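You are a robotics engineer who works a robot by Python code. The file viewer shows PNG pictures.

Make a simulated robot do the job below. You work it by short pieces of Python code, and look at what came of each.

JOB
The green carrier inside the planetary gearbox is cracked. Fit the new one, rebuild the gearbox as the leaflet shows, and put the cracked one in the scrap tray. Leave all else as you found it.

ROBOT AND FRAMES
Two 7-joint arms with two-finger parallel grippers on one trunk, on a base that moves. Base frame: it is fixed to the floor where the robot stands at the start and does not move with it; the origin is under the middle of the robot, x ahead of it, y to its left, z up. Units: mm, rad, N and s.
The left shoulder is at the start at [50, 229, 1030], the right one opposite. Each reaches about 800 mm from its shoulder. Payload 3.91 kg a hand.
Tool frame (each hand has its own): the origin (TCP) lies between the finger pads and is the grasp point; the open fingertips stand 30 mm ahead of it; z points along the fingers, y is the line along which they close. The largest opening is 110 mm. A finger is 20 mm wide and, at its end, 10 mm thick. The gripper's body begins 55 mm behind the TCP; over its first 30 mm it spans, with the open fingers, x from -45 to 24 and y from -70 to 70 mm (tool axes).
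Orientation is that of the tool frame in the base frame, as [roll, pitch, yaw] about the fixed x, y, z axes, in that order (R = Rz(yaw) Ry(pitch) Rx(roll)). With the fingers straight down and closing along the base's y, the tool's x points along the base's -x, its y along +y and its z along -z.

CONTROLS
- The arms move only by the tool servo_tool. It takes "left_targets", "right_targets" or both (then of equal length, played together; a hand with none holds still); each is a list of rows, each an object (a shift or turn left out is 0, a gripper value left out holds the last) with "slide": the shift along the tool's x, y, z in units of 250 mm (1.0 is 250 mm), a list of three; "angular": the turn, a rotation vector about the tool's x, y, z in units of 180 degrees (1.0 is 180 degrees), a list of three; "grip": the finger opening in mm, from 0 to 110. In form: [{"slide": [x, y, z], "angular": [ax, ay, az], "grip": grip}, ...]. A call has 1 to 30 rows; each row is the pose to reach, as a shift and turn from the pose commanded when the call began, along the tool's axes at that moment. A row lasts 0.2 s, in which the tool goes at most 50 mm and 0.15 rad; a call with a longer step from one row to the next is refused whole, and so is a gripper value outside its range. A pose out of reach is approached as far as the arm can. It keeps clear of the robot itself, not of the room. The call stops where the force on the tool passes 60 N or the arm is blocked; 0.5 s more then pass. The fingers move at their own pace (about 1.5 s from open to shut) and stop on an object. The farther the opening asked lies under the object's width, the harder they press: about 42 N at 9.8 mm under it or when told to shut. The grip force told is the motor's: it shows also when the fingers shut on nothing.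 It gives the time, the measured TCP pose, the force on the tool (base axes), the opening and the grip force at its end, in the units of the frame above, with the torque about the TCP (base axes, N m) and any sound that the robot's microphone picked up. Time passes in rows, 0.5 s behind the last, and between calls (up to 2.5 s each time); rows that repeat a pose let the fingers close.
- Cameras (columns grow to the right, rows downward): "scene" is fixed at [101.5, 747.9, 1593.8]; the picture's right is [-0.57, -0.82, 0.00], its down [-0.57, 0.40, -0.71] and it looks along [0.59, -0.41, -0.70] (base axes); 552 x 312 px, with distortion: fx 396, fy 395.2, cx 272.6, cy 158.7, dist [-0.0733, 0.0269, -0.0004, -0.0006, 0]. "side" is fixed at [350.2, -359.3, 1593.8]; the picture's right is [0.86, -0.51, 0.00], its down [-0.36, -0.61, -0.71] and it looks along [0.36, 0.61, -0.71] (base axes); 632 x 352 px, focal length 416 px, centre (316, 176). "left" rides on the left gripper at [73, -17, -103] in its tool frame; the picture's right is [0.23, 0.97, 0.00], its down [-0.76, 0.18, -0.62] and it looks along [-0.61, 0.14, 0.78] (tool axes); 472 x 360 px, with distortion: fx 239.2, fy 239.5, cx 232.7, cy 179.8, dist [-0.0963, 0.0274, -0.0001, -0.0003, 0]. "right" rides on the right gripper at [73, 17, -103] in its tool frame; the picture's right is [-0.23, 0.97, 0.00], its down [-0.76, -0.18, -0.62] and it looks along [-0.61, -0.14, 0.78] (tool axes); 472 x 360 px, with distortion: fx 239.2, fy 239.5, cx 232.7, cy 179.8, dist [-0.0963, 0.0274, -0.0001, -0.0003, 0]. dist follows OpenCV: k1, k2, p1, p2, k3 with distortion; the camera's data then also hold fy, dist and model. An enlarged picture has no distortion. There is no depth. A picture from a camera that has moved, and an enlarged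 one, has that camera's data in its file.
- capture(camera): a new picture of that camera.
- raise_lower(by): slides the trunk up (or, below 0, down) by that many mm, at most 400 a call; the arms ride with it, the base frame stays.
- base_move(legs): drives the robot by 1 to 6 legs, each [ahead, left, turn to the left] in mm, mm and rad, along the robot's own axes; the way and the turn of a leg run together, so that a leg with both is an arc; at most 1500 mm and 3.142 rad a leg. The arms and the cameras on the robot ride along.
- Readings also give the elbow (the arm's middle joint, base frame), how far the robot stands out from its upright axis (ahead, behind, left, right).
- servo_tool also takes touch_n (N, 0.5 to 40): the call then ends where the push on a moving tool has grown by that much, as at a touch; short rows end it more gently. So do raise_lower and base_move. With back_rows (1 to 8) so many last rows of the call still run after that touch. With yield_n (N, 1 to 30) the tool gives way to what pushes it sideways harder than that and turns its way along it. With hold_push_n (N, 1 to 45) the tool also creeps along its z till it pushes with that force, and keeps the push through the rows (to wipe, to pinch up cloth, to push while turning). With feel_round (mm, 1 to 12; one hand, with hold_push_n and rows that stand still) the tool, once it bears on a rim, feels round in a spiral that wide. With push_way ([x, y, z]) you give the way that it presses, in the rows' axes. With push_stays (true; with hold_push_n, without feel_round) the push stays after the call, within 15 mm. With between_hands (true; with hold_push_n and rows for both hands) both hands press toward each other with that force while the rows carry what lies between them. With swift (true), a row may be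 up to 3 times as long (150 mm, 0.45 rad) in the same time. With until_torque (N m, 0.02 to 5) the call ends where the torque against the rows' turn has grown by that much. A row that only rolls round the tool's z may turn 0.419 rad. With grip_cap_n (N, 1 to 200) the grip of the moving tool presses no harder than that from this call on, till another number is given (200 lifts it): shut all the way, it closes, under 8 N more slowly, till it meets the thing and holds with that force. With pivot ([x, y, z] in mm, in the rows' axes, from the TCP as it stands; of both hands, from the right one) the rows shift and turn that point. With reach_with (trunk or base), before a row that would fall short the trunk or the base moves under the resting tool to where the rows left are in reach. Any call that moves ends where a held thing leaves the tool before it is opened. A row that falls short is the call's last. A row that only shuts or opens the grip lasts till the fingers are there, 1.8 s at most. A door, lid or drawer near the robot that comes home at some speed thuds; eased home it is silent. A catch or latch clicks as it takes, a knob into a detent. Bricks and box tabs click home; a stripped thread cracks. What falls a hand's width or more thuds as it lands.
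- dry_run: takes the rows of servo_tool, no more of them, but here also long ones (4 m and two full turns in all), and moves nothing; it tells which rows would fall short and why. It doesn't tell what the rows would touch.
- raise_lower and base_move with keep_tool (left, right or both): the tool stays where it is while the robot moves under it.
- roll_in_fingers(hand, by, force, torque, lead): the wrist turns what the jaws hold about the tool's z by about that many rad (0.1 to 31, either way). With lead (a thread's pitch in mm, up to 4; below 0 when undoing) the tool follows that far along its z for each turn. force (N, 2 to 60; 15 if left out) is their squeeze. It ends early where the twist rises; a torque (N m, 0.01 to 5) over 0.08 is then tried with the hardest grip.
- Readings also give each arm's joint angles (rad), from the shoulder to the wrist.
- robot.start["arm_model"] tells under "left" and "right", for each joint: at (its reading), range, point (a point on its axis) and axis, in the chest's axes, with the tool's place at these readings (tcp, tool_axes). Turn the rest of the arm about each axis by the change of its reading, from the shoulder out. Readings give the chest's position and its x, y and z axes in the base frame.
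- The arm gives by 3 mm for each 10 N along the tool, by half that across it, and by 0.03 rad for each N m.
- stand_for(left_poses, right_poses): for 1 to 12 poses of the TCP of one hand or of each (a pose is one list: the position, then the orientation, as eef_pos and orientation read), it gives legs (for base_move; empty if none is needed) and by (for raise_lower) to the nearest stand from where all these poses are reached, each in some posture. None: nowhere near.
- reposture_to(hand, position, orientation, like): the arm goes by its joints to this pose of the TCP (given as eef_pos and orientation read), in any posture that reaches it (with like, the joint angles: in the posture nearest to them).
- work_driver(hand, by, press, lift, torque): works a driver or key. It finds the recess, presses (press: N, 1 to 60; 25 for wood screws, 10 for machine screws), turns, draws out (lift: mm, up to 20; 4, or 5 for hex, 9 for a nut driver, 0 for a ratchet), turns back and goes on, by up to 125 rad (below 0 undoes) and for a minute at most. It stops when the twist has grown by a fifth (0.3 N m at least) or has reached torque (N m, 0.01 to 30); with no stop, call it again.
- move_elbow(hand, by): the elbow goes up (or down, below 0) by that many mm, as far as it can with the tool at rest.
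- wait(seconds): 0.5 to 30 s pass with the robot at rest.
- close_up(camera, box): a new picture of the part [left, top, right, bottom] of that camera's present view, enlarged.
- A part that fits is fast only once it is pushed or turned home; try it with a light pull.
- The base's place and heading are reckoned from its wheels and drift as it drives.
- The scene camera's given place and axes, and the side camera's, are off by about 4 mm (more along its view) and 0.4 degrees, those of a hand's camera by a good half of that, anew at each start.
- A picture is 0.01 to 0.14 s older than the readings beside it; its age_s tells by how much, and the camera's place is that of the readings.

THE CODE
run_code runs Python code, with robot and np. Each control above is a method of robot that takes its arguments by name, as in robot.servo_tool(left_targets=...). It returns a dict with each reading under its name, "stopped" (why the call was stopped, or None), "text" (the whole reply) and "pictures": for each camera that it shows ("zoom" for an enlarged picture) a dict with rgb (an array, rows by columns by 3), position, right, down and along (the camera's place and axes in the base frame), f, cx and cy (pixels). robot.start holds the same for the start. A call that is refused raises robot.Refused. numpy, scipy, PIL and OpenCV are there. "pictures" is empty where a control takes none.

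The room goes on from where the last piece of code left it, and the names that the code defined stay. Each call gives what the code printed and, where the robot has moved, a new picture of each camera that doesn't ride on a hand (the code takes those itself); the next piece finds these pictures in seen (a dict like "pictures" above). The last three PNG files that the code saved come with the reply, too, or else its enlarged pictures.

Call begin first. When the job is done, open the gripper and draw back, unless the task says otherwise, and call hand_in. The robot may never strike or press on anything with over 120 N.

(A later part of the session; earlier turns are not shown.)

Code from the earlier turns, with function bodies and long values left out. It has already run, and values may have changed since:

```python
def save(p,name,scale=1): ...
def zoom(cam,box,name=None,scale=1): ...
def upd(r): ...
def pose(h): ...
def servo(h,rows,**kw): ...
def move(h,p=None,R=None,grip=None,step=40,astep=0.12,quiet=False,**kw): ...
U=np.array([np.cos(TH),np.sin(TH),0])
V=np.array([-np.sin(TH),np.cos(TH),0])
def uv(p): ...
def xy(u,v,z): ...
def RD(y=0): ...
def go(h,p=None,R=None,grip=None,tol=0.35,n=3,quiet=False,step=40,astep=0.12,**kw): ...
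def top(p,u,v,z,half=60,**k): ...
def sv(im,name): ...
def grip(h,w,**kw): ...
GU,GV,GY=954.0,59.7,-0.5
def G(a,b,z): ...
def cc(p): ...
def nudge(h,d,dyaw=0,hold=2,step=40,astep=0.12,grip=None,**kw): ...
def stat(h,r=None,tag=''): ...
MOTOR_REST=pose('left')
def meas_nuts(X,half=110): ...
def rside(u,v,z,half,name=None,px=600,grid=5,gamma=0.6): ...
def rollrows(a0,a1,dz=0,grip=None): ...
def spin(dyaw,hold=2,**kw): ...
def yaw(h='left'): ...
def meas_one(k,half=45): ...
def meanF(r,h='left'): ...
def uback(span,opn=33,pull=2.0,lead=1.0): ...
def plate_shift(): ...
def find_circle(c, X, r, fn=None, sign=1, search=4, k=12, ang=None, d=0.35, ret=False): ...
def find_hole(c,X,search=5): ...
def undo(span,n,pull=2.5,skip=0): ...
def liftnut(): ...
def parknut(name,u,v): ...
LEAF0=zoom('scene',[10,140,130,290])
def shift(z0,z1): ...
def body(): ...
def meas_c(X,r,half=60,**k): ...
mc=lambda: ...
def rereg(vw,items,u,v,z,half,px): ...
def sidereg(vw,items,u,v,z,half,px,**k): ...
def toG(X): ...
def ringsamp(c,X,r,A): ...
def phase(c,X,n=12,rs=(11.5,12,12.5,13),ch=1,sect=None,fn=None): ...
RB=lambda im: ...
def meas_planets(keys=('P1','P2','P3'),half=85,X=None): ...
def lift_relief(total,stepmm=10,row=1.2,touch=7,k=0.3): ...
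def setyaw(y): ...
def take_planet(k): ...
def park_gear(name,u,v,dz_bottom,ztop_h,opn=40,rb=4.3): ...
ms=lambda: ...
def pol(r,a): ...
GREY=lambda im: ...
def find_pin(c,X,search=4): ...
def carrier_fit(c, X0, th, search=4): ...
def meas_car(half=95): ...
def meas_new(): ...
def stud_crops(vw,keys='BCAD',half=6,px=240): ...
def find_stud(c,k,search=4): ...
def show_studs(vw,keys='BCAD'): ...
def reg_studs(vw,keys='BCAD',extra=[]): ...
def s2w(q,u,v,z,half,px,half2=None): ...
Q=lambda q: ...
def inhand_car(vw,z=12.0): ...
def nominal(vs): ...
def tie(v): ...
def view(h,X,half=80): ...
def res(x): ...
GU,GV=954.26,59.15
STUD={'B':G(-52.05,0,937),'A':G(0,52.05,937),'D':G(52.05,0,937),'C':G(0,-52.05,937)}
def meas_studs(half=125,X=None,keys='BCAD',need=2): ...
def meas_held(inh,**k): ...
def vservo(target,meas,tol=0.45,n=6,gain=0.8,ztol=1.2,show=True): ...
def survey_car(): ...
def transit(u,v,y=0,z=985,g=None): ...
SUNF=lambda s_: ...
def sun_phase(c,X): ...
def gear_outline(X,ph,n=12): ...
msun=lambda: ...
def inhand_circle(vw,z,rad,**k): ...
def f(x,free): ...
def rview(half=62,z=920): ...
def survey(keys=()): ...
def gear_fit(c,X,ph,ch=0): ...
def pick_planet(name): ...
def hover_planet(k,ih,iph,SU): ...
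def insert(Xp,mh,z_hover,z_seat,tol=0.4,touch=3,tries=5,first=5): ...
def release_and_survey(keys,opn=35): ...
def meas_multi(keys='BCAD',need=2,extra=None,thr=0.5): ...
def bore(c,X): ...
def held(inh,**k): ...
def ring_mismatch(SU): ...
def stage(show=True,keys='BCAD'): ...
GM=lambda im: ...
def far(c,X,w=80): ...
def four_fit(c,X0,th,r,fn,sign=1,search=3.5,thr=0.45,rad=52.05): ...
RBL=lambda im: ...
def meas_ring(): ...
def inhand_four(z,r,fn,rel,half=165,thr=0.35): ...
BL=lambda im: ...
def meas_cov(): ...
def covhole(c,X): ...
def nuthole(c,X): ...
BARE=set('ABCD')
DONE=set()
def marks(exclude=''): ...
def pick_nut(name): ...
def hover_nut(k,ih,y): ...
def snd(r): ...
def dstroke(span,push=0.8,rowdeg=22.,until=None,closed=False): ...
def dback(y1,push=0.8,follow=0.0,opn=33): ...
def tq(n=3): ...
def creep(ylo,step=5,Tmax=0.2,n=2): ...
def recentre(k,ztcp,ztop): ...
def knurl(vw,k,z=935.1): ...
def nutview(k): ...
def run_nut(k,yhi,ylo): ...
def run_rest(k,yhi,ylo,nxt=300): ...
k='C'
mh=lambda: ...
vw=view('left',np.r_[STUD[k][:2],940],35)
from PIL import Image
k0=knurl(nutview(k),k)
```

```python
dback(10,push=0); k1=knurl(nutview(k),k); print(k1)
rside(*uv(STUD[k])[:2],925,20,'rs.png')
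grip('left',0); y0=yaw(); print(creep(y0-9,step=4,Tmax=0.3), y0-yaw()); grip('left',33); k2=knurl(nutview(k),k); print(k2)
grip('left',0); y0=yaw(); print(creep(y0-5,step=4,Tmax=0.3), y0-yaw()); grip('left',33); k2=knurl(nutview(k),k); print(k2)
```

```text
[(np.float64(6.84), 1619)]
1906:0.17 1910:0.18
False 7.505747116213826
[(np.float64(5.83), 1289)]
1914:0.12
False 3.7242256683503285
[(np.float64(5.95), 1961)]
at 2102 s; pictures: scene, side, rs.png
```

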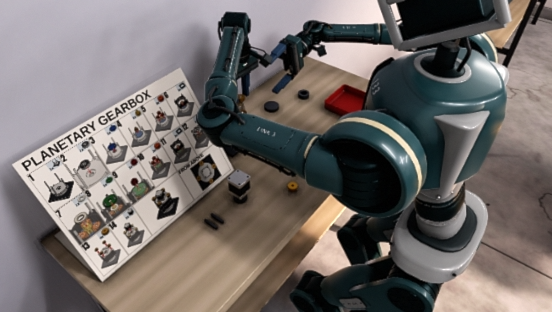

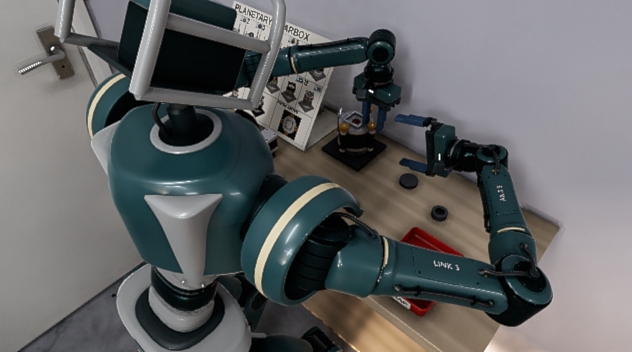

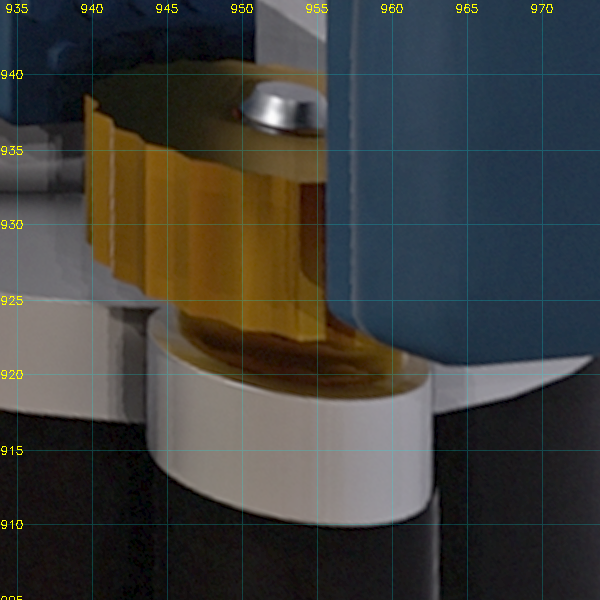

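```python
dback(10,push=0); recentre(k,960.0,935.2); stat('left')
print(knurl(nutview(k),k))
grip('left',0); y0=yaw(); print('gripped',knurl(nutview(k),k))
for i in range(10):
    r=spin(-3); T=tq(2); vw=nutview(k); print('%.1f T%.2f'%(y0-yaw(),T),knurl(vw,k),meanF(r),snd(r))
```

```text
left uvz [954.41   7.84 960.8 ] yaw 10.3 tilt [0.29 0.02] F [-0.32 -0.01  0.7 ] T [ 0.02 -0.01  0.02] w 33.5 gf 0.0 t 2105.4
[(np.float64(6.04), 1509)]
gripped [(np.float64(6.3), 1353)]
2.8 T0.16 [(np.float64(5.73), 1138)] [ 0.22 -0.4  -0.18] []
5.8 T0.17 [(np.float64(5.18), 922)] [-0.55 -0.1   2.1 ] []
8.8 T0.14 [(np.float64(5.01), 1503)] [-0.12  0.33  2.72] []
11.8 T0.15 [(np.float64(4.44), 809)] [ 0.37 -0.38  2.5 ] []
15.0 T0.09 [(np.float64(4.81), 788)] [ 0.39 -0.62  3.71] []
17.9 T0.10 [(np.float64(4.79), 1877)] [ 1.33 -1.71  2.72] []
20.8 T0.17 [(np.float64(4.41), 1259)] [-0.38 -1.33  2.83] []
23.8 T0.21 [(np.float64(3.5), 903)] [-0.01 -0.2   3.18] []
26.9 T0.23 [(np.float64(2.32), 1439)] [ 0.95 -1.07  2.76] []
29.9 T0.19 [(np.float64(1.4), 1225)] [-0.04 -0.89  2.93] []
at 2124 s; pictures: scene, side, 3400_zoom.png, 3405_zoom.png, 3410_zoom.png
```

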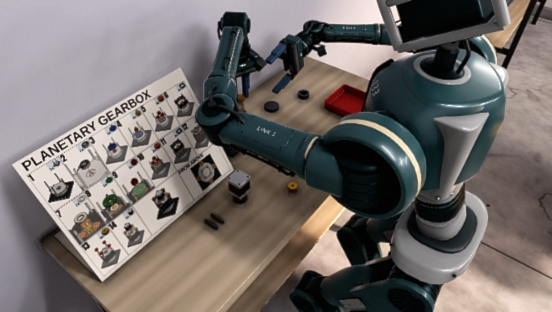

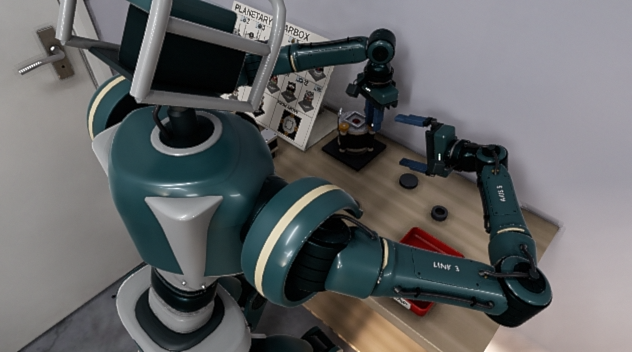

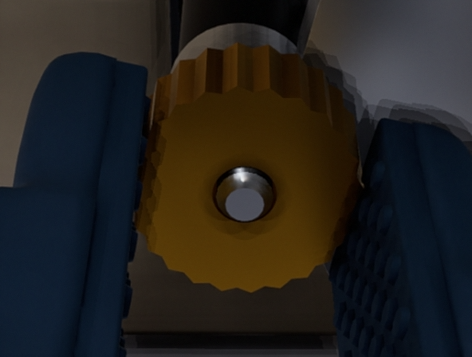

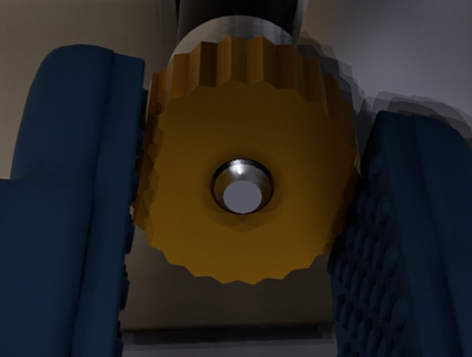

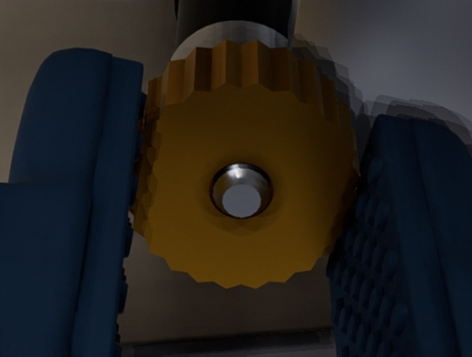

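```python
dback(-62,push=0); recentre(k,960.0,935.2); stat('left')
r=nudge('left',[0,0,-4],step=0.5,touch_n=3); print(r['stopped']); stat('left')
print(uv(meas_one(k)[0]-STUD[k]), meas_one(k)[0][2])
k0=knurl(nutview(k),k); print(k0)
rside(*uv(STUD[k])[:2],930,35,'rs.png')
```

```text
left uvz [955.29   7.98 960.2 ] yaw -62.0 tilt [ 0.32 -0.16] F [0.28 0.23 0.1 ] T [0.01 0.02 0.02] w 33.4 gf 0.1 t 2125.5
None
 left uvz [953.04   8.16 955.7 ] yaw -61.8 tilt [ 0.34 -0.21] F [-0.09 -0.29 -0.6 ] T [-0.01  0.    0.01] w 33.4 gf 0.0 t 2127.7
[-0.46  1.27 18.95] 955.9507949763947
[(np.float64(1.45), 2020)]
at 2128 s; pictures: scene, side, rs.png
```

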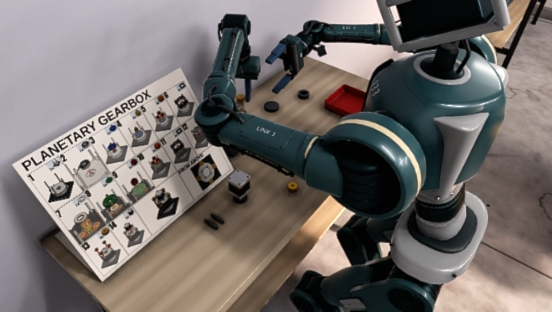

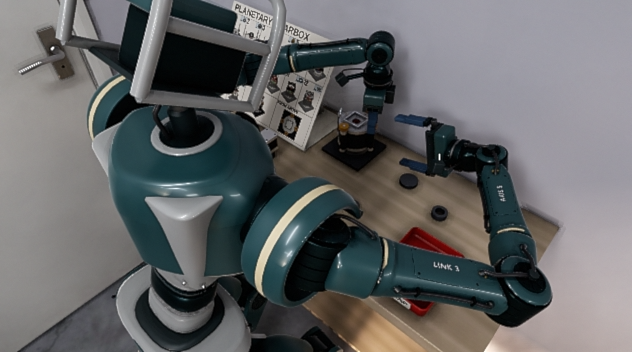

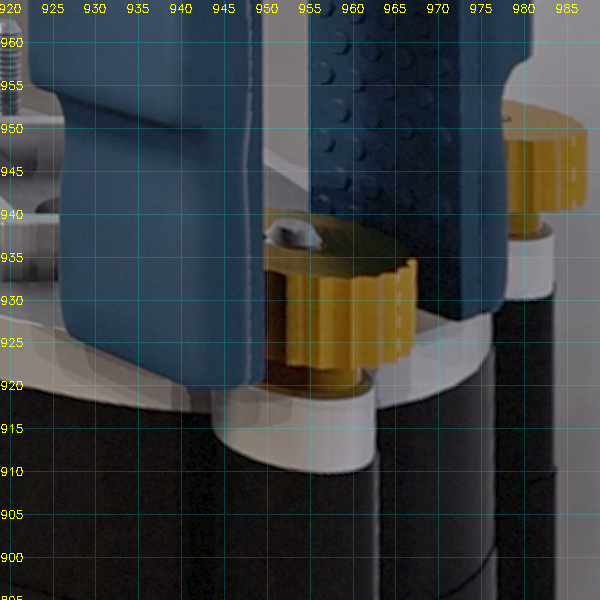

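```python
grip('left',0); y0=yaw(); print('gripped',knurl(nutview(k),k), meanF(upd(robot.wait(seconds=0.5))))
for i in range(10):
    r=spin(-3); T=tq(2); vw=nutview(k); print('%.1f T%.2f'%(y0-yaw(),T),knurl(vw,k),meanF(r),snd(r))
    if T>0.35 or snd(r): break
```

```text
gripped [(np.float64(1.56), 1654)] [-0.81 -0.15 -0.06]
2.6 T0.16 [(np.float64(1.43), 1629)] [ 0.08 -0.31 -0.01] []
6.0 T0.11 [(np.float64(1.63), 1262)] [-0.43  0.27  0.09] []
8.9 T0.13 [(np.float64(1.52), 1653)] [-0.44  0.04 -0.04] []
11.7 T0.14 [(np.float64(1.27), 1503)] [-1.41  0.47  0.31] []
14.7 T0.19 [(np.float64(0.53), 1221)] [-0.52 -0.3   0.2 ] []
17.7 T0.20 [(np.float64(14.27), 1247)] [-0.62 -0.23  0.3 ] []
20.7 T0.21 [(np.float64(13.41), 1171)] [-0.95 -0.17  0.2 ] []
23.5 T0.41 [(np.float64(13.62), 879)] [-0.04 -0.13  0.03] []
at 2143 s; pictures: scene, side, 3459_zoom.png, 3464_zoom.png, 3469_zoom.png
```

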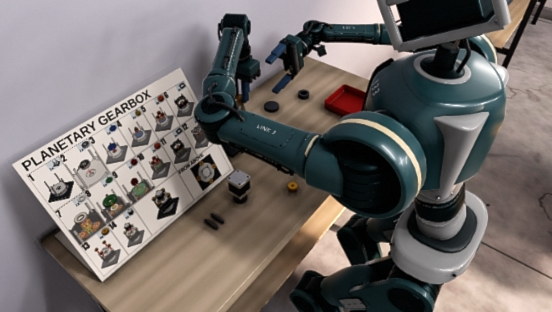

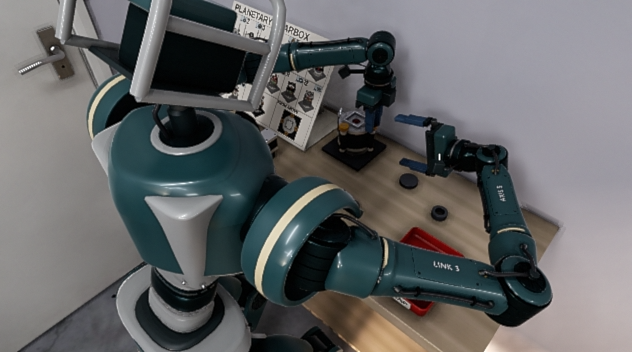

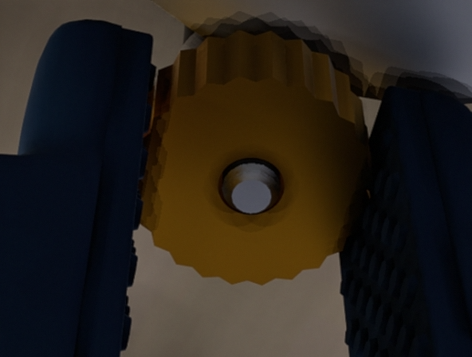

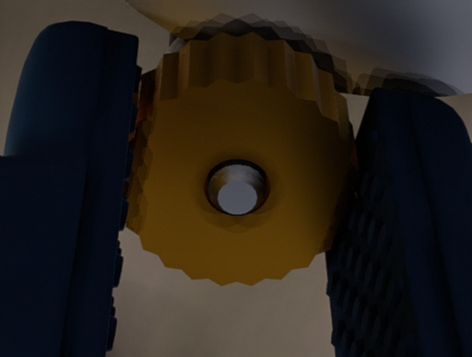

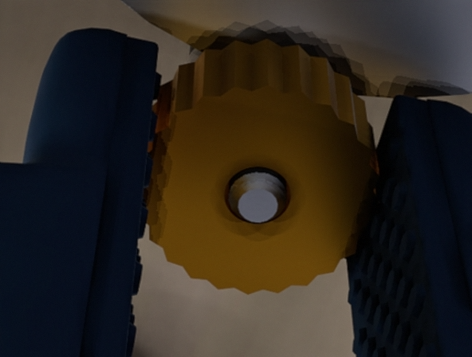

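```python
for i in range(2):
    r=spin(-2); T=tq(2); vw=nutview(k); print('%.1f T%.2f'%(y0-yaw(),T),knurl(vw,k),meanF(r),snd(r))
    if T>0.5 or snd(r): break
grip('left',33); print(knurl(nutview(k),k))
nudge('left',[0,0,35],step=4); stat('left')
BARE.discard('C'); DONE.add('C')
rside(*uv(STUD[k])[:2],930,35,'rs.png')
```

```text
25.4 T0.36 [(np.float64(13.89), 1276)] [-2.6  -0.62 -0.4 ] []
27.6 T0.31 [(np.float64(13.78), 1429)] [-2.45 -0.69 -0.01] []
[(np.float64(13.34), 948)]
 left uvz [955.03   8.17 989.8 ] yaw -89.9 tilt [ 0.49 -0.34] F [ 0.2  -0.69 -0.4 ] T [-0.04  0.01 -0.03] w 32.9 gf 0.1 t 2149.8
at 2150 s; pictures: scene, side, rs.png
```

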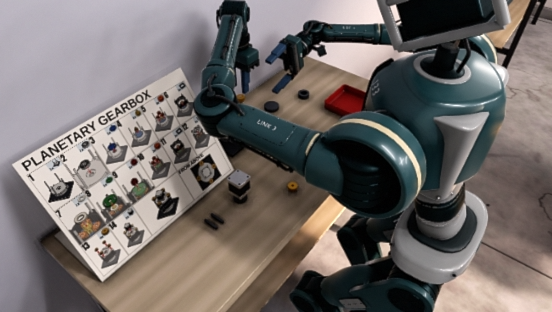

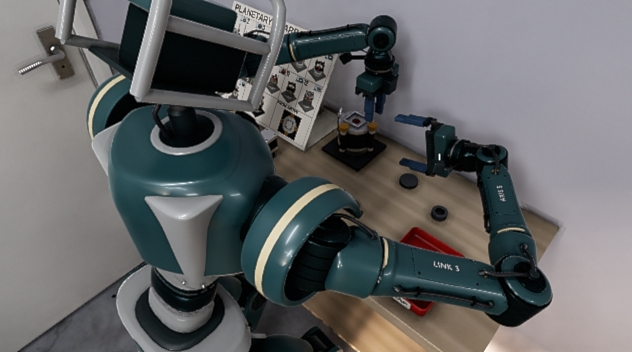

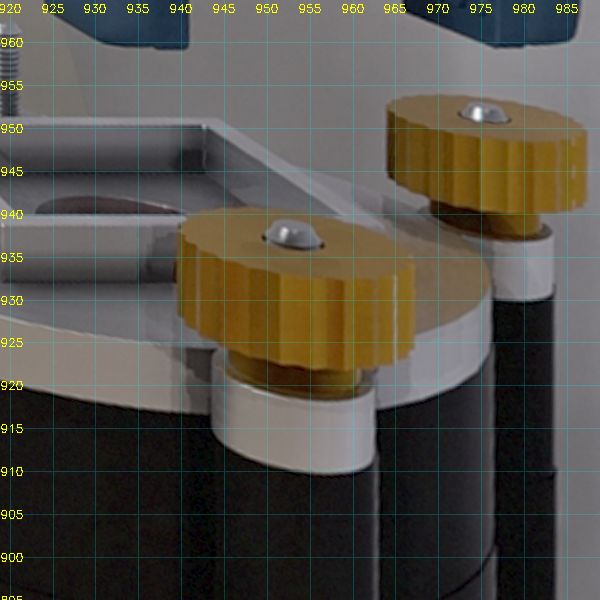

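```python
nudge('left',[0,0,10],step=5)
IH=pick_nut('nutA')
```

```text
[ 0.45 -0.22 23.01] 1.1810781955718994
 left uvz [692.13 117.08 857.8 ] yaw -0.1 tilt [ 0.17 -0.02] F [ 0.33 -0.13  0.19] T [ 0.   -0.03 -0.04] w 23.6 gf 42.1 t 2164.7
in hand [-0.1  -0.1  23.28] 1.21
at 2167 s; pictures: scene, side, 3519_zoom.png, 3522_zoom.png, 3525_zoom.png
```

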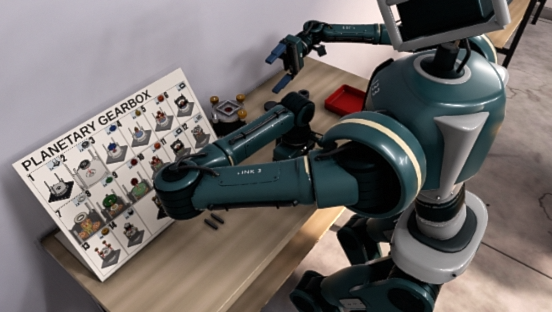

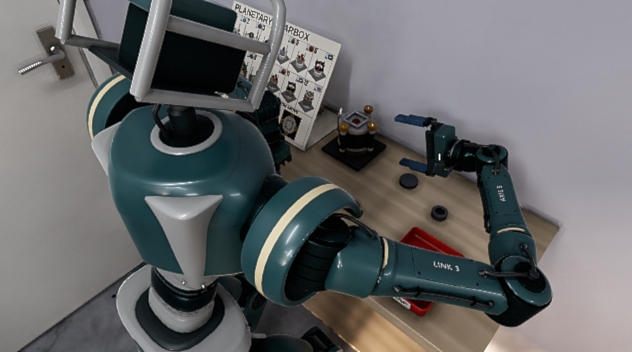

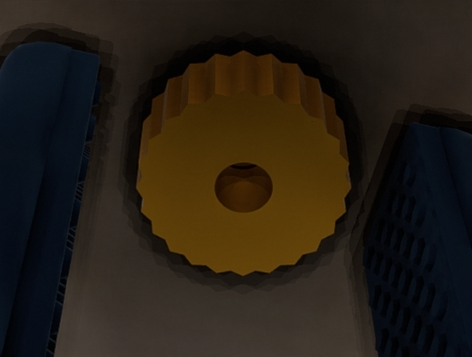

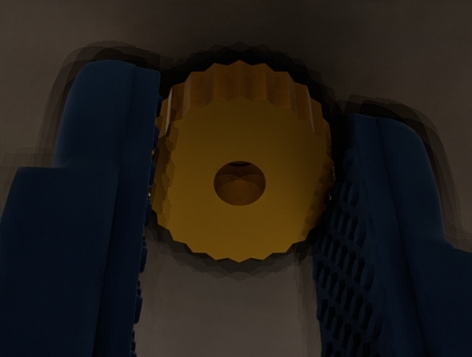

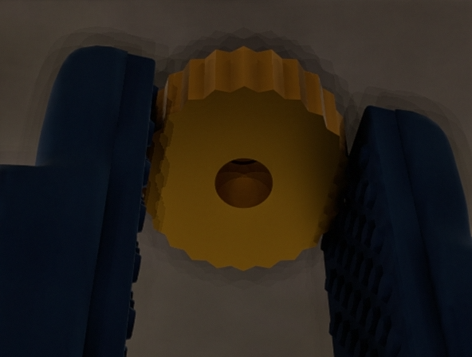

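```python
k='A'
transit(GU,GV,y=92,z=1000); stat('left')
Rt=RD(92); r=move('left',np.r_[STUD[k][:2],952]-Rt@IH-V*6,Rt,step=5,touch_n=3,quiet=True); print(r['stopped']); stat('left')
mh=lambda: held(IH,**marks())
p=mh()[0]; print(uv(p-STUD[k]))
rside(*uv(STUD[k])[:2],945,50,'rs.png')
```

```text
left uvz [956.1   59.68 998.3 ] yaw 92.1 tilt [ 0.21 -0.05] F [ 0.26 -0.5  -0.2 ] T [-0.01  0.01  0.01] w 23.6 gf 42.4 t 2173.2
None
 left uvz [953.11 103.55 991.  ] yaw 92.1 tilt [ 0.09 -0.05] F [-0.54 -0.04 -0.7 ] T [-0.02 -0.02  0.01] w 23.6 gf 42.1 t 2175.7
[-2.81 -7.59 15.75]
at 2176 s; pictures: scene, side, rs.png
```

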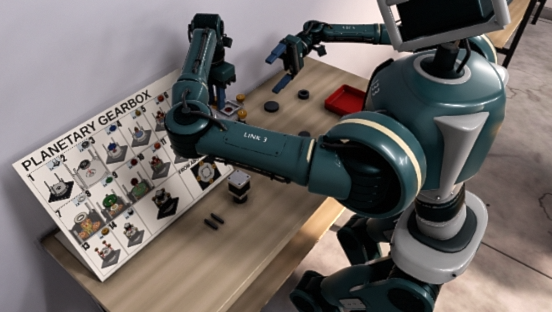

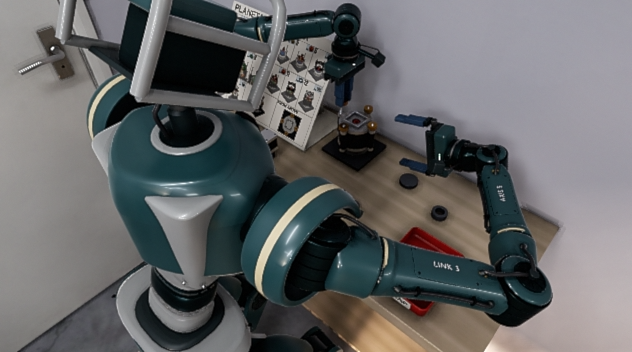

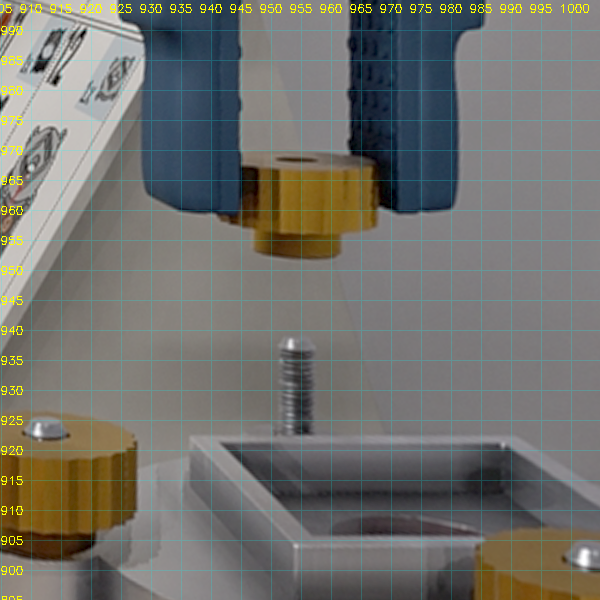

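```python
d=np.r_[STUD[k][:2],945]-p; r=nudge('left',d*0.75,step=1.5,touch_n=3); print(r['stopped'])
tp,tR=vservo(np.r_[STUD[k][:2],945],mh,n=3,tol=0.8,gain=0.7); stat('left')
ok=insert(STUD[k],mh,938.7,925.2,tol=0.45,tries=3); print(ok); stat('left')
rside(*uv(STUD[k])[:2],935,35,'rs.png')
```

```text
None
  vs off [-0.55 -0.57  1.89]
  vs off [-0.51 -0.57  0.78]
 left uvz [954.24 110.53 985.  ] yaw 92.1 tilt [0.21 0.01] F [ 0.8  -0.46  0.  ] T [-0.01 -0.02  0.01] w 23.6 gf 41.8 t 2178.2
start [0.69 0.05] 938.6692217204953
  -> [-0.45 -0.14] z 933.38 F [0.26 1.47 0.21]  []
  -> [-0.05  0.45] z 924.44 F [ 0.02  2.4  -1.4 ] touch []
True
 left uvz [955.25 112.1  962.7 ] yaw 92.2 tilt [0.02 0.29] F [ 0.02  2.4  -1.4 ] T [0.11 0.03 0.02] w 23.6 gf 41.4 t 2190.1
at 2190 s; pictures: scene, side, rs.png
```

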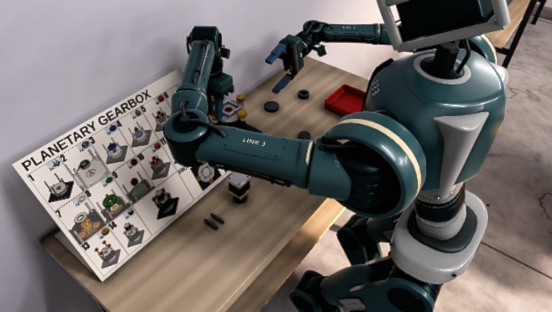

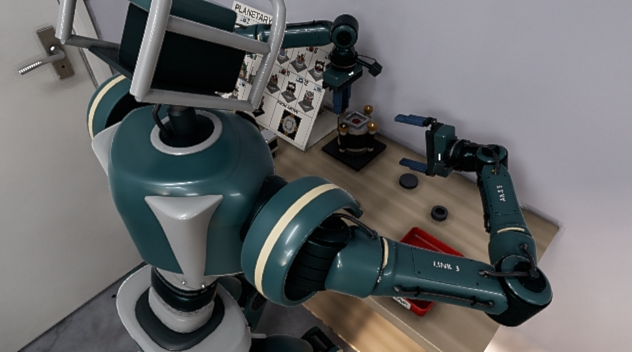

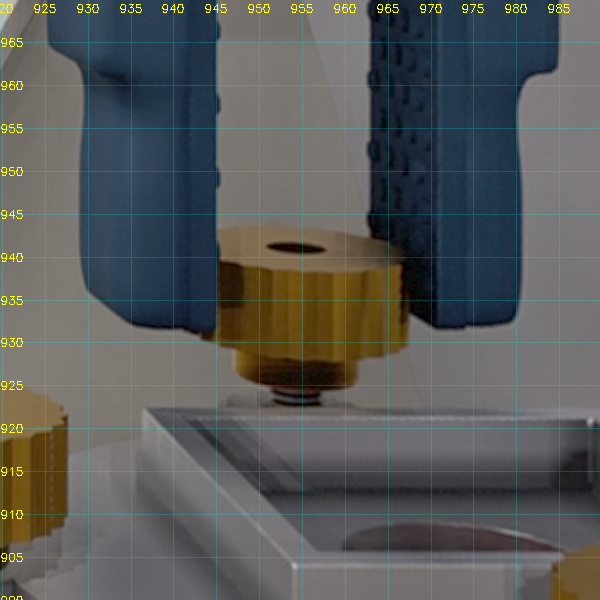

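```python
yhi,ylo=108,48; span=60; dstroke.tot=0
F=meanF(upd(robot.wait(seconds=0.5))); print(F); nudge('left',(U*F[0]+V*F[1]).clip(-4,4)*0.25*0 - V*0.3)
r=dstroke(yaw()-ylo,push=1.2,closed=True); dback(yhi,push=1.2); stat('left')
while dstroke.tot<200:
    r=dstroke(span,push=1.0); assert not r['stopped']
    if dstroke.tot>=200:
        r=servo('left',[{'slide':[0,0,-3.5/250]}]*4); Fz=meanF(r)[2]; print('pull',Fz); servo('left',[{'slide':[0,0,3.5/250]}]*2)
    dback(yhi,push=1.0)
stat('left')
rside(*uv(STUD[k])[:2],935,35,'rs.png')
```

```text
[ 0.36  3.65 -1.6 ]
turned 44 tot 44 F [-0.54  3.36  0.36] T 0.0 z 963.2 [] 
 left uvz [954.42 111.11 964.6 ] yaw 108.0 tilt [-0.05  0.04] F [-0.32 -0.01 -0.3 ] T [0.03 0.01 0.01] w 32.5 gf 0.1 t 2195.2
turned 60 tot 105 F [-1.82 -0.73  2.53] T 0.05 z 965.0 [] 
turned 60 tot 164 F [-0.46  1.11  3.54] T 0.02 z 964.4 [] 
turned 60 tot 225 F [-2.92  0.05  1.51] T 0.05 z 964.8 [] 
pull -3.97
 left uvz [954.59 110.32 964.6 ] yaw 108.3 tilt [-0.23 -0.14] F [-0.11 -1.01  0.6 ] T [ 0.   -0.03 -0.04] w 32.6 gf 0.1 t 2211.7
at 2212 s; pictures: scene, side, rs.png
```

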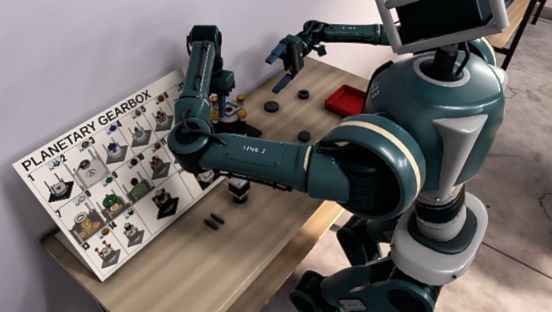

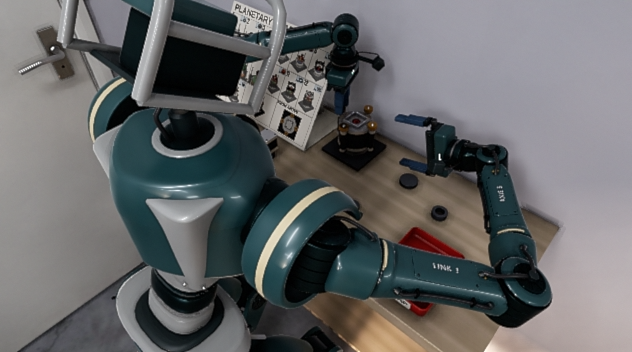

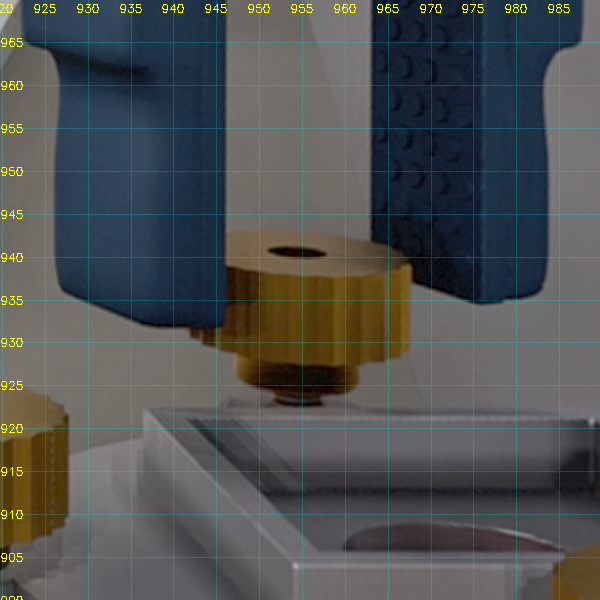

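```python
nxt=200
while dstroke.tot+span<1330:
    if dstroke.tot>nxt:
        top_=939.2-dstroke.tot/360; recentre(k,max(959.0,top_+22),top_); nxt+=350; print('\n',uv(pose('left')[0]))
    dn=servo('left',[{'grip':0},{'grip':0}]); y0=yaw(); rows=rollrows(0,-span); r=servo('left',rows+[rows[-1]]*3); dstroke.tot+=y0-yaw()
    print('%.0f:T%.2f/F%.0f'%(dstroke.tot,r['left_wrist_torque'][2],np.linalg.norm(meanF(r))),snd(r) or '',end=' ')
    assert not r['stopped'] and r['left_wrist_torque'][2]<0.15 and np.linalg.norm(meanF(r))<9
    dback(yhi,push=0,follow=0.08)
stat('left')
rside(*uv(STUD[k])[:2],935,35,'rs.png')
print(shift(LEAF0,zoom('scene',[10,140,130,290])))
```

```text
[955.32 111.66 960.3 ]
284:T0.00/F4  345:T-0.03/F1  405:T-0.01/F2  465:T-0.01/F1  526:T0.03/F3  586:T0.04/F3  
 [955.46 111.41 959.3 ]
646:T-0.03/F1  706:T0.05/F3  766:T0.00/F3  827:T0.03/F3  887:T0.01/F1  947:T0.00/F3  
 [954.98 111.56 960.2 ]
1007:T0.00/F4  1067:T0.06/F7  1128:T0.02/F5  1188:T0.02/F3  1248:T0.03/F5  1308:T0.00/F6   left uvz [954.37 111.96 956.9 ] yaw 108.2 tilt [ 0.07 -0.1 ] F [ 0.42 -0.66  0.  ] T [-0.   -0.04  0.  ] w 33.5 gf 0.0 t 2301.1
(-1, 1, 0.98)
at 2301 s; pictures: scene, side, rs.png
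```

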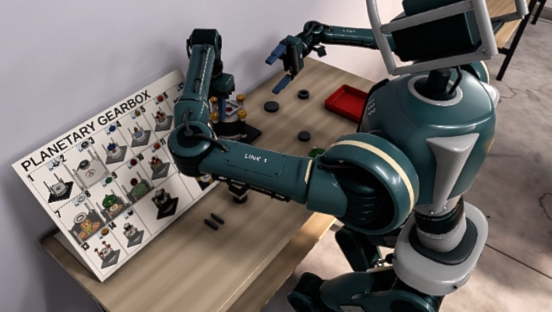

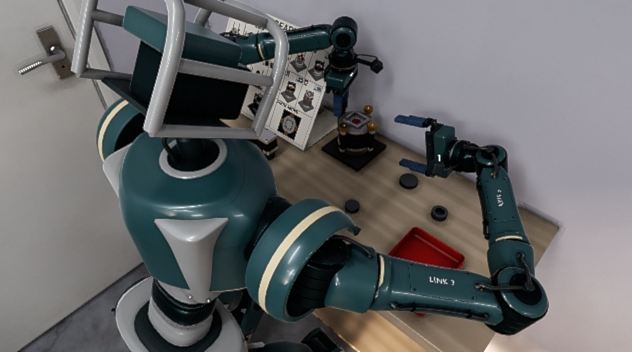

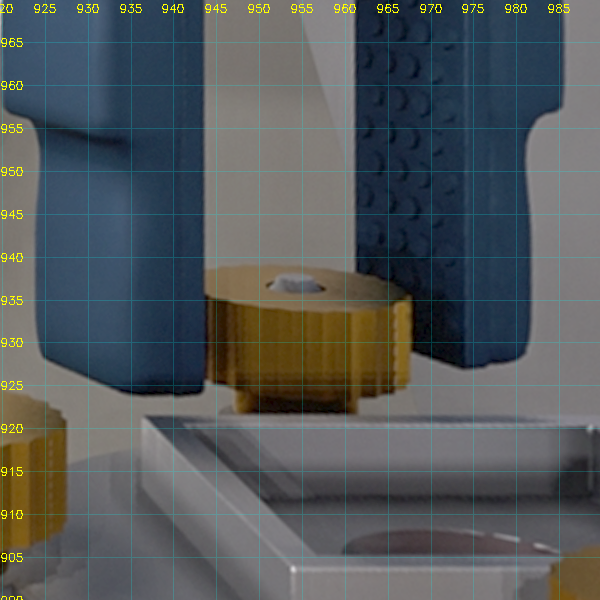

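```python
body()
r=upd(robot.wait(seconds=0.5)); print(r['text'][:2500])
```

```text
chest [ 426.07    8.06 1071.8 ] axes z [0. 0. 1.] elbows [ 770.82  338.8  1081.3 ] [ 662.51 -457.2  1002.  ] [1.592, 0.414, -1.356, 1.368, 1.545, -1.791, 2.85] [-293.0, 210.0]
clock: 2301.6
left_eef_pos: [877.9, 390.7, 956.9]
left_orientation: [3.142, -0.001, -0.955]
left_force: [-0.6, 0.8, 0.5]
left_mean force: [-0.02, -0.33, 0.07]
left_wrist_torque: [0.0, 0.01, 0.01]
left_gripper_width: 33.5
left_finger_force: 0.1
left_joint angles: [1.592, 0.414, -1.356, 1.368, 1.545, -1.791, 2.847]
left_elbow: [635.2, 552.7, 1081.3]
right_eef_pos: [914.6, 159.1, 965.7]
right_orientation: [1.832, 0.005, -2.836]
right_force: [-0.1, 0.2, -0.1]
right_mean force: [-0.1, 0.17, 0.19]
right_wrist_torque: [0.03, -0.01, -0.01]
right_gripper_width: 110.1
right_finger_force: 0.0
right_joint angles: [1.178, 0.916, -1.19, 1.58, -0.583, 1.014, -2.902]
right_elbow: [768.5, -239.5, 1002.0]
trunk travel left (down, up): [-293.0, 210.0]
robot x, y, heading: [406.6, 137.7, 0.292]
stands out: [590.0, 295.0, 404.0, 533.0]
chest position: [404.5, 134.4, 1071.8]
chest axes: [[0.9571, 0.2898, 0.0], [-0.2898, 0.9571, 0.0], [0.0, 0.0, 1.0]]
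stops so far: 1
at 2302 s; pictures: scene, side
```

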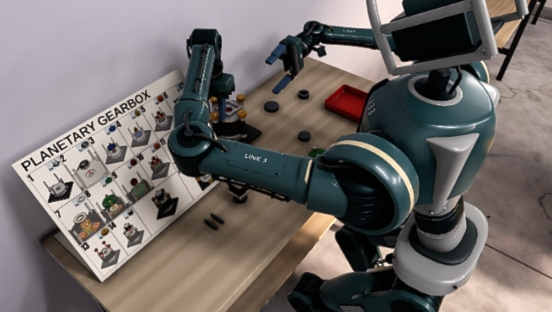

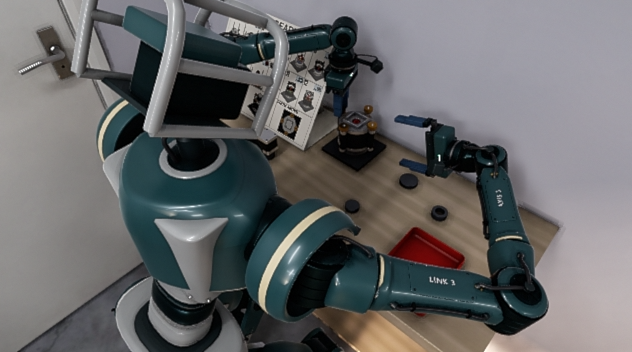

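```python
recentre(k,957.5,935.4); stat('left')
for i in range(7):
    grip('left',0)
    if creep(ylo,step=5,Tmax=0.2): break
    dback(yhi,push=0)
stat('left'); print(knurl(nutview(k),k))
```

```text
left uvz [953.56 113.05 958.1 ] yaw 108.0 tilt [ 0.04 -0.05] F [0.32 0.01 0.1 ] T [ 0.01 -0.01  0.  ] w 33.5 gf 0.0 t 2303.7
1312:-0.03 1318:0.03 1323:0.05 1328:0.03 1333:0.04 1337:0.01 1343:0.02 1348:-0.01 1353:0.02 1358:0.03 1363:0.01 1368:0.04
1373:0.01 1378:0.04 1383:-0.01 1388:0.05 1393:0.01 1398:0.01 1403:0.00 1408:0.01 1413:0.01 1418:0.03 1423:0.03 1428:0.04
1433:0.06 1438:0.03 1443:0.03 1448:0.03 1453:0.03 1458:0.06 1463:0.03 1468:0.05 1473:0.04 1478:0.04 1483:0.06 1488:0.07
1493:0.08 1498:0.09 1503:0.08 1508:0.09 1513:0.08 1518:0.10 1523:0.08 1528:0.06 1533:0.13 1538:0.11 1543:0.10 1548:0.10
1553:0.11 1558:0.12 1563:0.08 1568:0.08 1573:0.10 1578:0.12 1583:0.15 1588:0.13 1593:0.13 1598:0.13 1603:0.15 1608:0.18
1613:0.16 1618:0.15 1623:0.12 1628:0.12 1633:0.14 1638:0.12 1643:0.10 1648:0.12 1653:0.14 1658:0.15 1663:0.18 1668:0.18
1673:0.15 1678:0.08 1683:0.12 1688:0.15 1693:0.15 1698:0.14 1703:0.13 1708:0.16 1713:0.12 1718:0.10 1723:0.15 1728:0.19
 left uvz [953.99 111.76 958.5 ] yaw 108.3 tilt [-0.    0.12] F [ 0.66  0.42 -0.1 ] T [ 0.   -0.02  0.02] w 33.1 gf 0.1 t 2473.0
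[(np.float64(8.2), 1034)]
at 2473 s; pictures: scene, side, 3768_zoom.png, 3771_zoom.png, 4046_zoom.png
```

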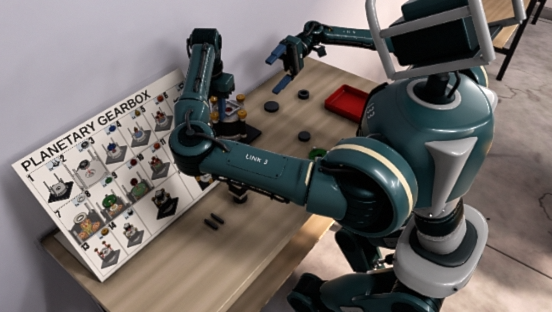

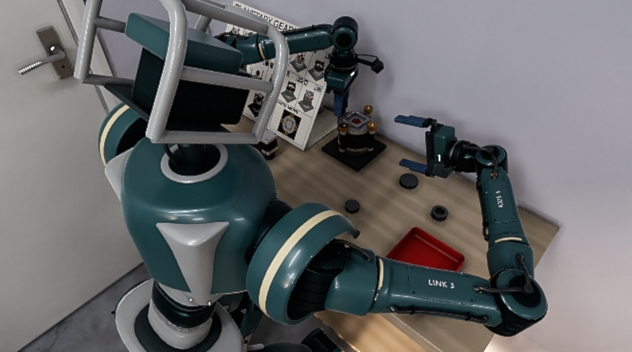

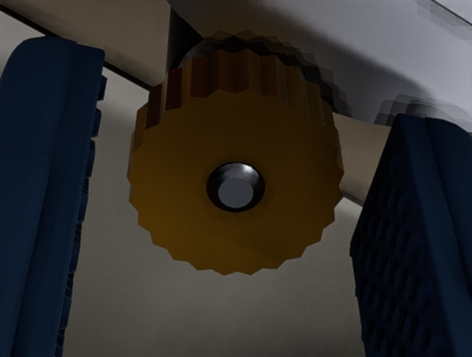

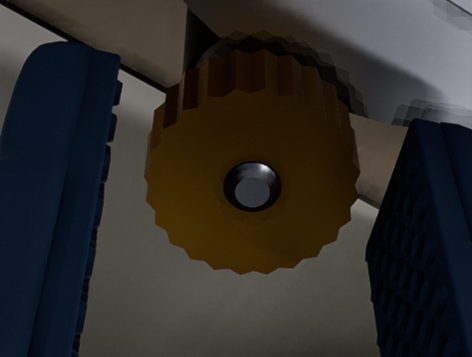

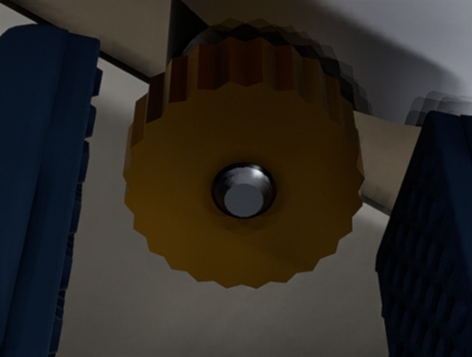

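```python
recentre(k,956.5,935.1); stat('left')
def finish(k,ylo,step=4,Tst=0.33):
    grip('left',0); y0=yaw(); out=['g:%.1f'%knurl(nutview(k),k)[0][0]]; hit=False
    while yaw()-step>ylo:
        r=spin(-step); T=tq(2); out.append('%.0f:T%.2f/k%.1f/F%.0f'%(y0-yaw(),T,knurl(nutview(k),k)[0][0],np.linalg.norm(meanF(r))))
        if snd(r): out.append(str(snd(r)))
        if T>Tst or snd(r): hit=True; break
    print(' '.join(out)); return hit
for i in range(3):
    if finish(k,ylo+2): break
    dback(yhi,push=0)
stat('left')
```

```text
left uvz [954.29 112.72 956.3 ] yaw 108.0 tilt [-0.    0.12] F [ 0.23 -0.6  -0.3 ] T [ 0.01 -0.   -0.01] w 33.1 gf 0.1 t 2474.5
g:7.7 4:T0.17/k6.6/F4 8:T0.17/k5.9/F3 12:T0.16/k5.0/F1 16:T0.15/k4.7/F1 20:T0.14/k4.4/F1 24:T0.03/k4.4/F1 28:T0.16/k4.0/F3 32:T0.19/k3.2/F1 36:T0.19/k1.8/F1 40:T0.18/k0.9/F3 44:T0.17/k0.1/F1 48:T0.24/k14.7/F0 52:T0.18/k0.1/F3 56:T0.10/k0.0/F4
g:0.4 3:T0.30/k0.2/F2 7:T0.45/k14.8/F0
 left uvz [955.07 111.85 957.  ] yaw 100.6 tilt [ 0.04 -0.05] F [ 0.61 -0.4   0.1 ] T [-0.04  0.08  0.44] w 23.3 gf 42.3 t 2506.3
at 2506 s; pictures: scene, side, 4133_zoom.png, 4138_zoom.png, 4143_zoom.png
```

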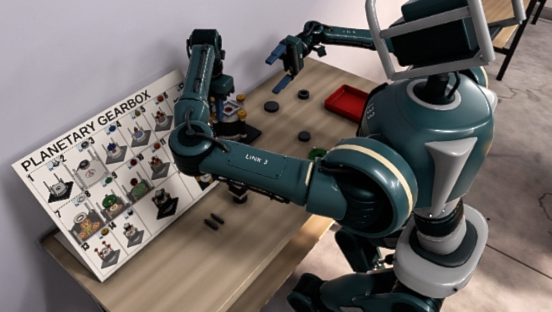

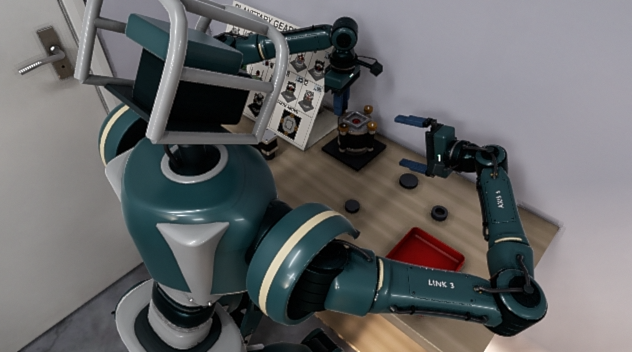

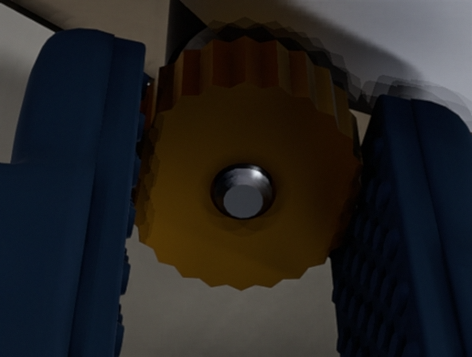

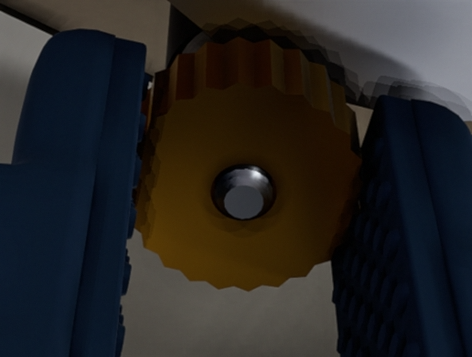

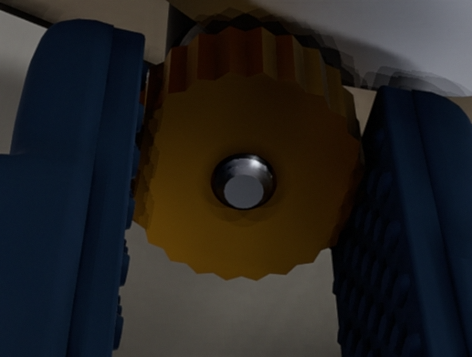

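```python
grip('left',33); print(knurl(nutview(k),k))
nudge('left',-V*1+[0,0,22],step=3); r=nudge('left',-V*50+[0,0,8],step=5); stat('left')
BARE.discard('A'); DONE.add('A')
print(shift(LEAF0,zoom('scene',[10,140,130,290])))
nudge('left',[0,0,10],step=5); setyaw(20); k='B'
go('left',np.r_[STUD[k][:2],985],RD(20),n=0,quiet=True,step=10)
recentre(k,975,935.1); recentre(k,962,935.1); r=nudge('left',[0,0,-4.5],step=1,touch_n=3); print(r['stopped']); recentre(k,957.0,935.1); stat('left')
print(finish(k,-15,step=3,Tst=0.38)); stat('left')
```

```text
[(np.float64(0.03), 1175)]
 left uvz [954.54  60.38 986.5 ] yaw 100.0 tilt [0.03 0.01] F [-0.18 -0.26  0.5 ] T [ 0.02 -0.02 -0.02] w 33.4 gf 0.0 t 2512.2
(-1, 1, 0.98)
None
 left uvz [902.92  60.43 956.7 ] yaw 20.5 tilt [ 0.16 -0.1 ] F [ 0.29 -0.09  0.4 ] T [ 0.03 -0.01  0.01] w 33.4 gf 0.0 t 2524.1
g:2.0 3:T0.12/k1.2/F0 6:T0.24/k0.9/F4 9:T0.20/k0.8/F4 12:T0.14/k1.1/F6 15:T0.10/k1.1/F6 18:T0.17/k1.1/F5 21:T0.32/k1.2/F6 23:T0.45/k1.1/F4
True
 left uvz [902.77  59.95 958.2 ] yaw -3.0 tilt [-0.21  0.33] F [-1.32  2.82 -0.9 ] T [0.07 0.03 0.44] w 23.4 gf 42.0 t 2539.3
at 2539 s; pictures: scene, side, 4217_zoom.png, 4222_zoom.png, 4227_zoom.png
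```

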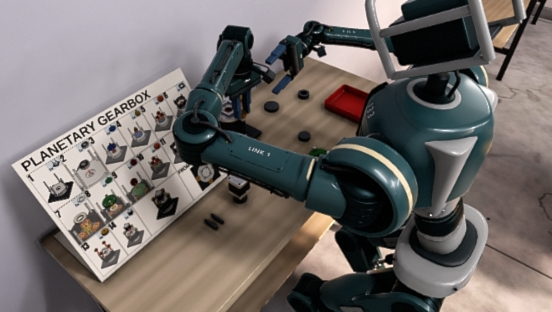

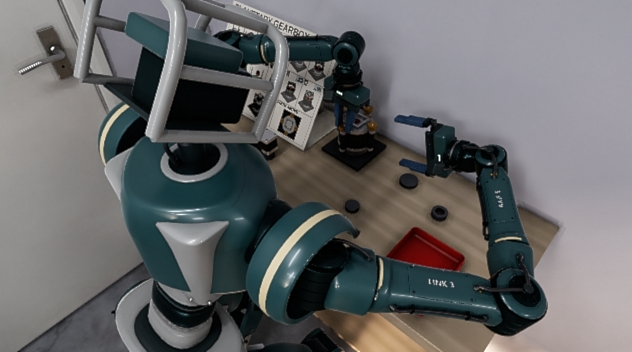

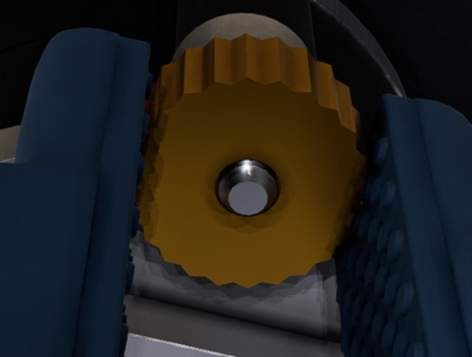

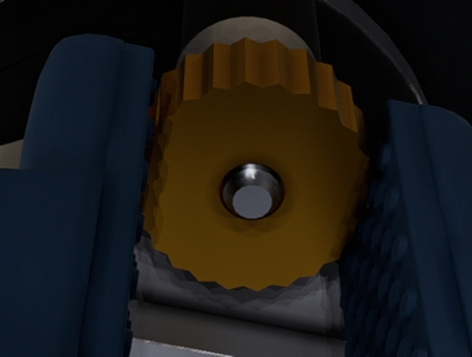

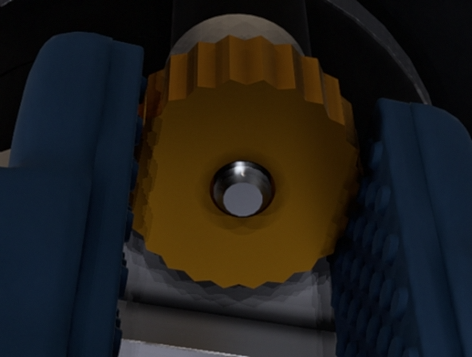

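```python
grip('left',33); nudge('left',[0,0,35],step=4); setyaw(GY)
go('left',xy(GU,GV,1000),RD(GY),n=0,quiet=True,step=10,grip=66)
P,R=meas_multi(**marks()); print(uv(P), uv(pose('left')[0]))
vw=view('left',G(0,0,920),90); Image.fromarray(np.clip(vw['rgb']*1.4,0,255).astype('uint8')).save('a.png')
print(MOTOR_REST)
```

```text
[954.04  59.08 999.41] [ 954.69   57.5  1001.  ]
(array([677.8, 441.8, 902.8]), array([[-0.95, -0.3 ,  0.  ],
       [-0.3 ,  0.95, -0.  ],
       [ 0.  , -0.  , -1.  ]]))
at 2546 s; pictures: scene, side, a.png
```

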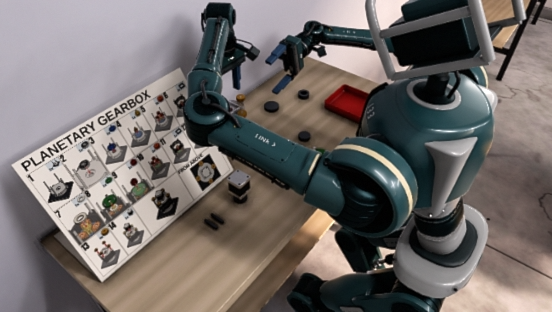

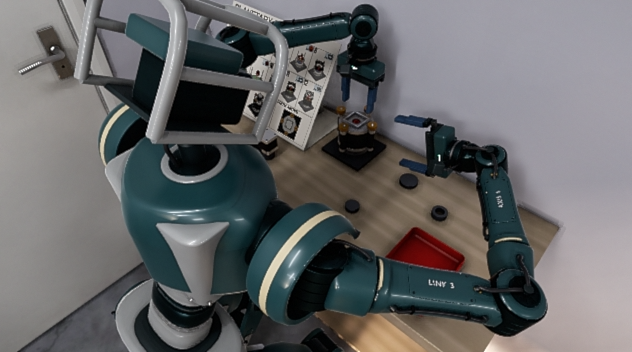

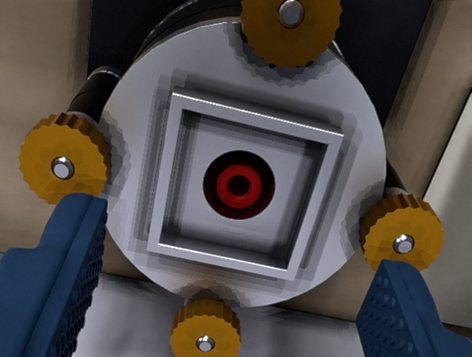

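```python
transit(779,220.5,y=0,z=1000,g=66)
go('left',xy(779,220.5,945),RD(0.1),n=0,quiet=True,step=15); stat('left')
MX=xy(779,220.5,896)
vw=view('left',MX,70); c=cc(vw)
sv(top(c,779,220.5,896,40,px=640,grid=5),'a.png')
```

```text
left uvz [778.64 218.64 946.6 ] yaw 0.0 tilt [-0.    0.03] F [ 0.1  -0.03  0.8 ] T [ 0.01 -0.01  0.01] w 66.4 gf 0.1 t 2550.5
at 2551 s; pictures: scene, side, a.png
```

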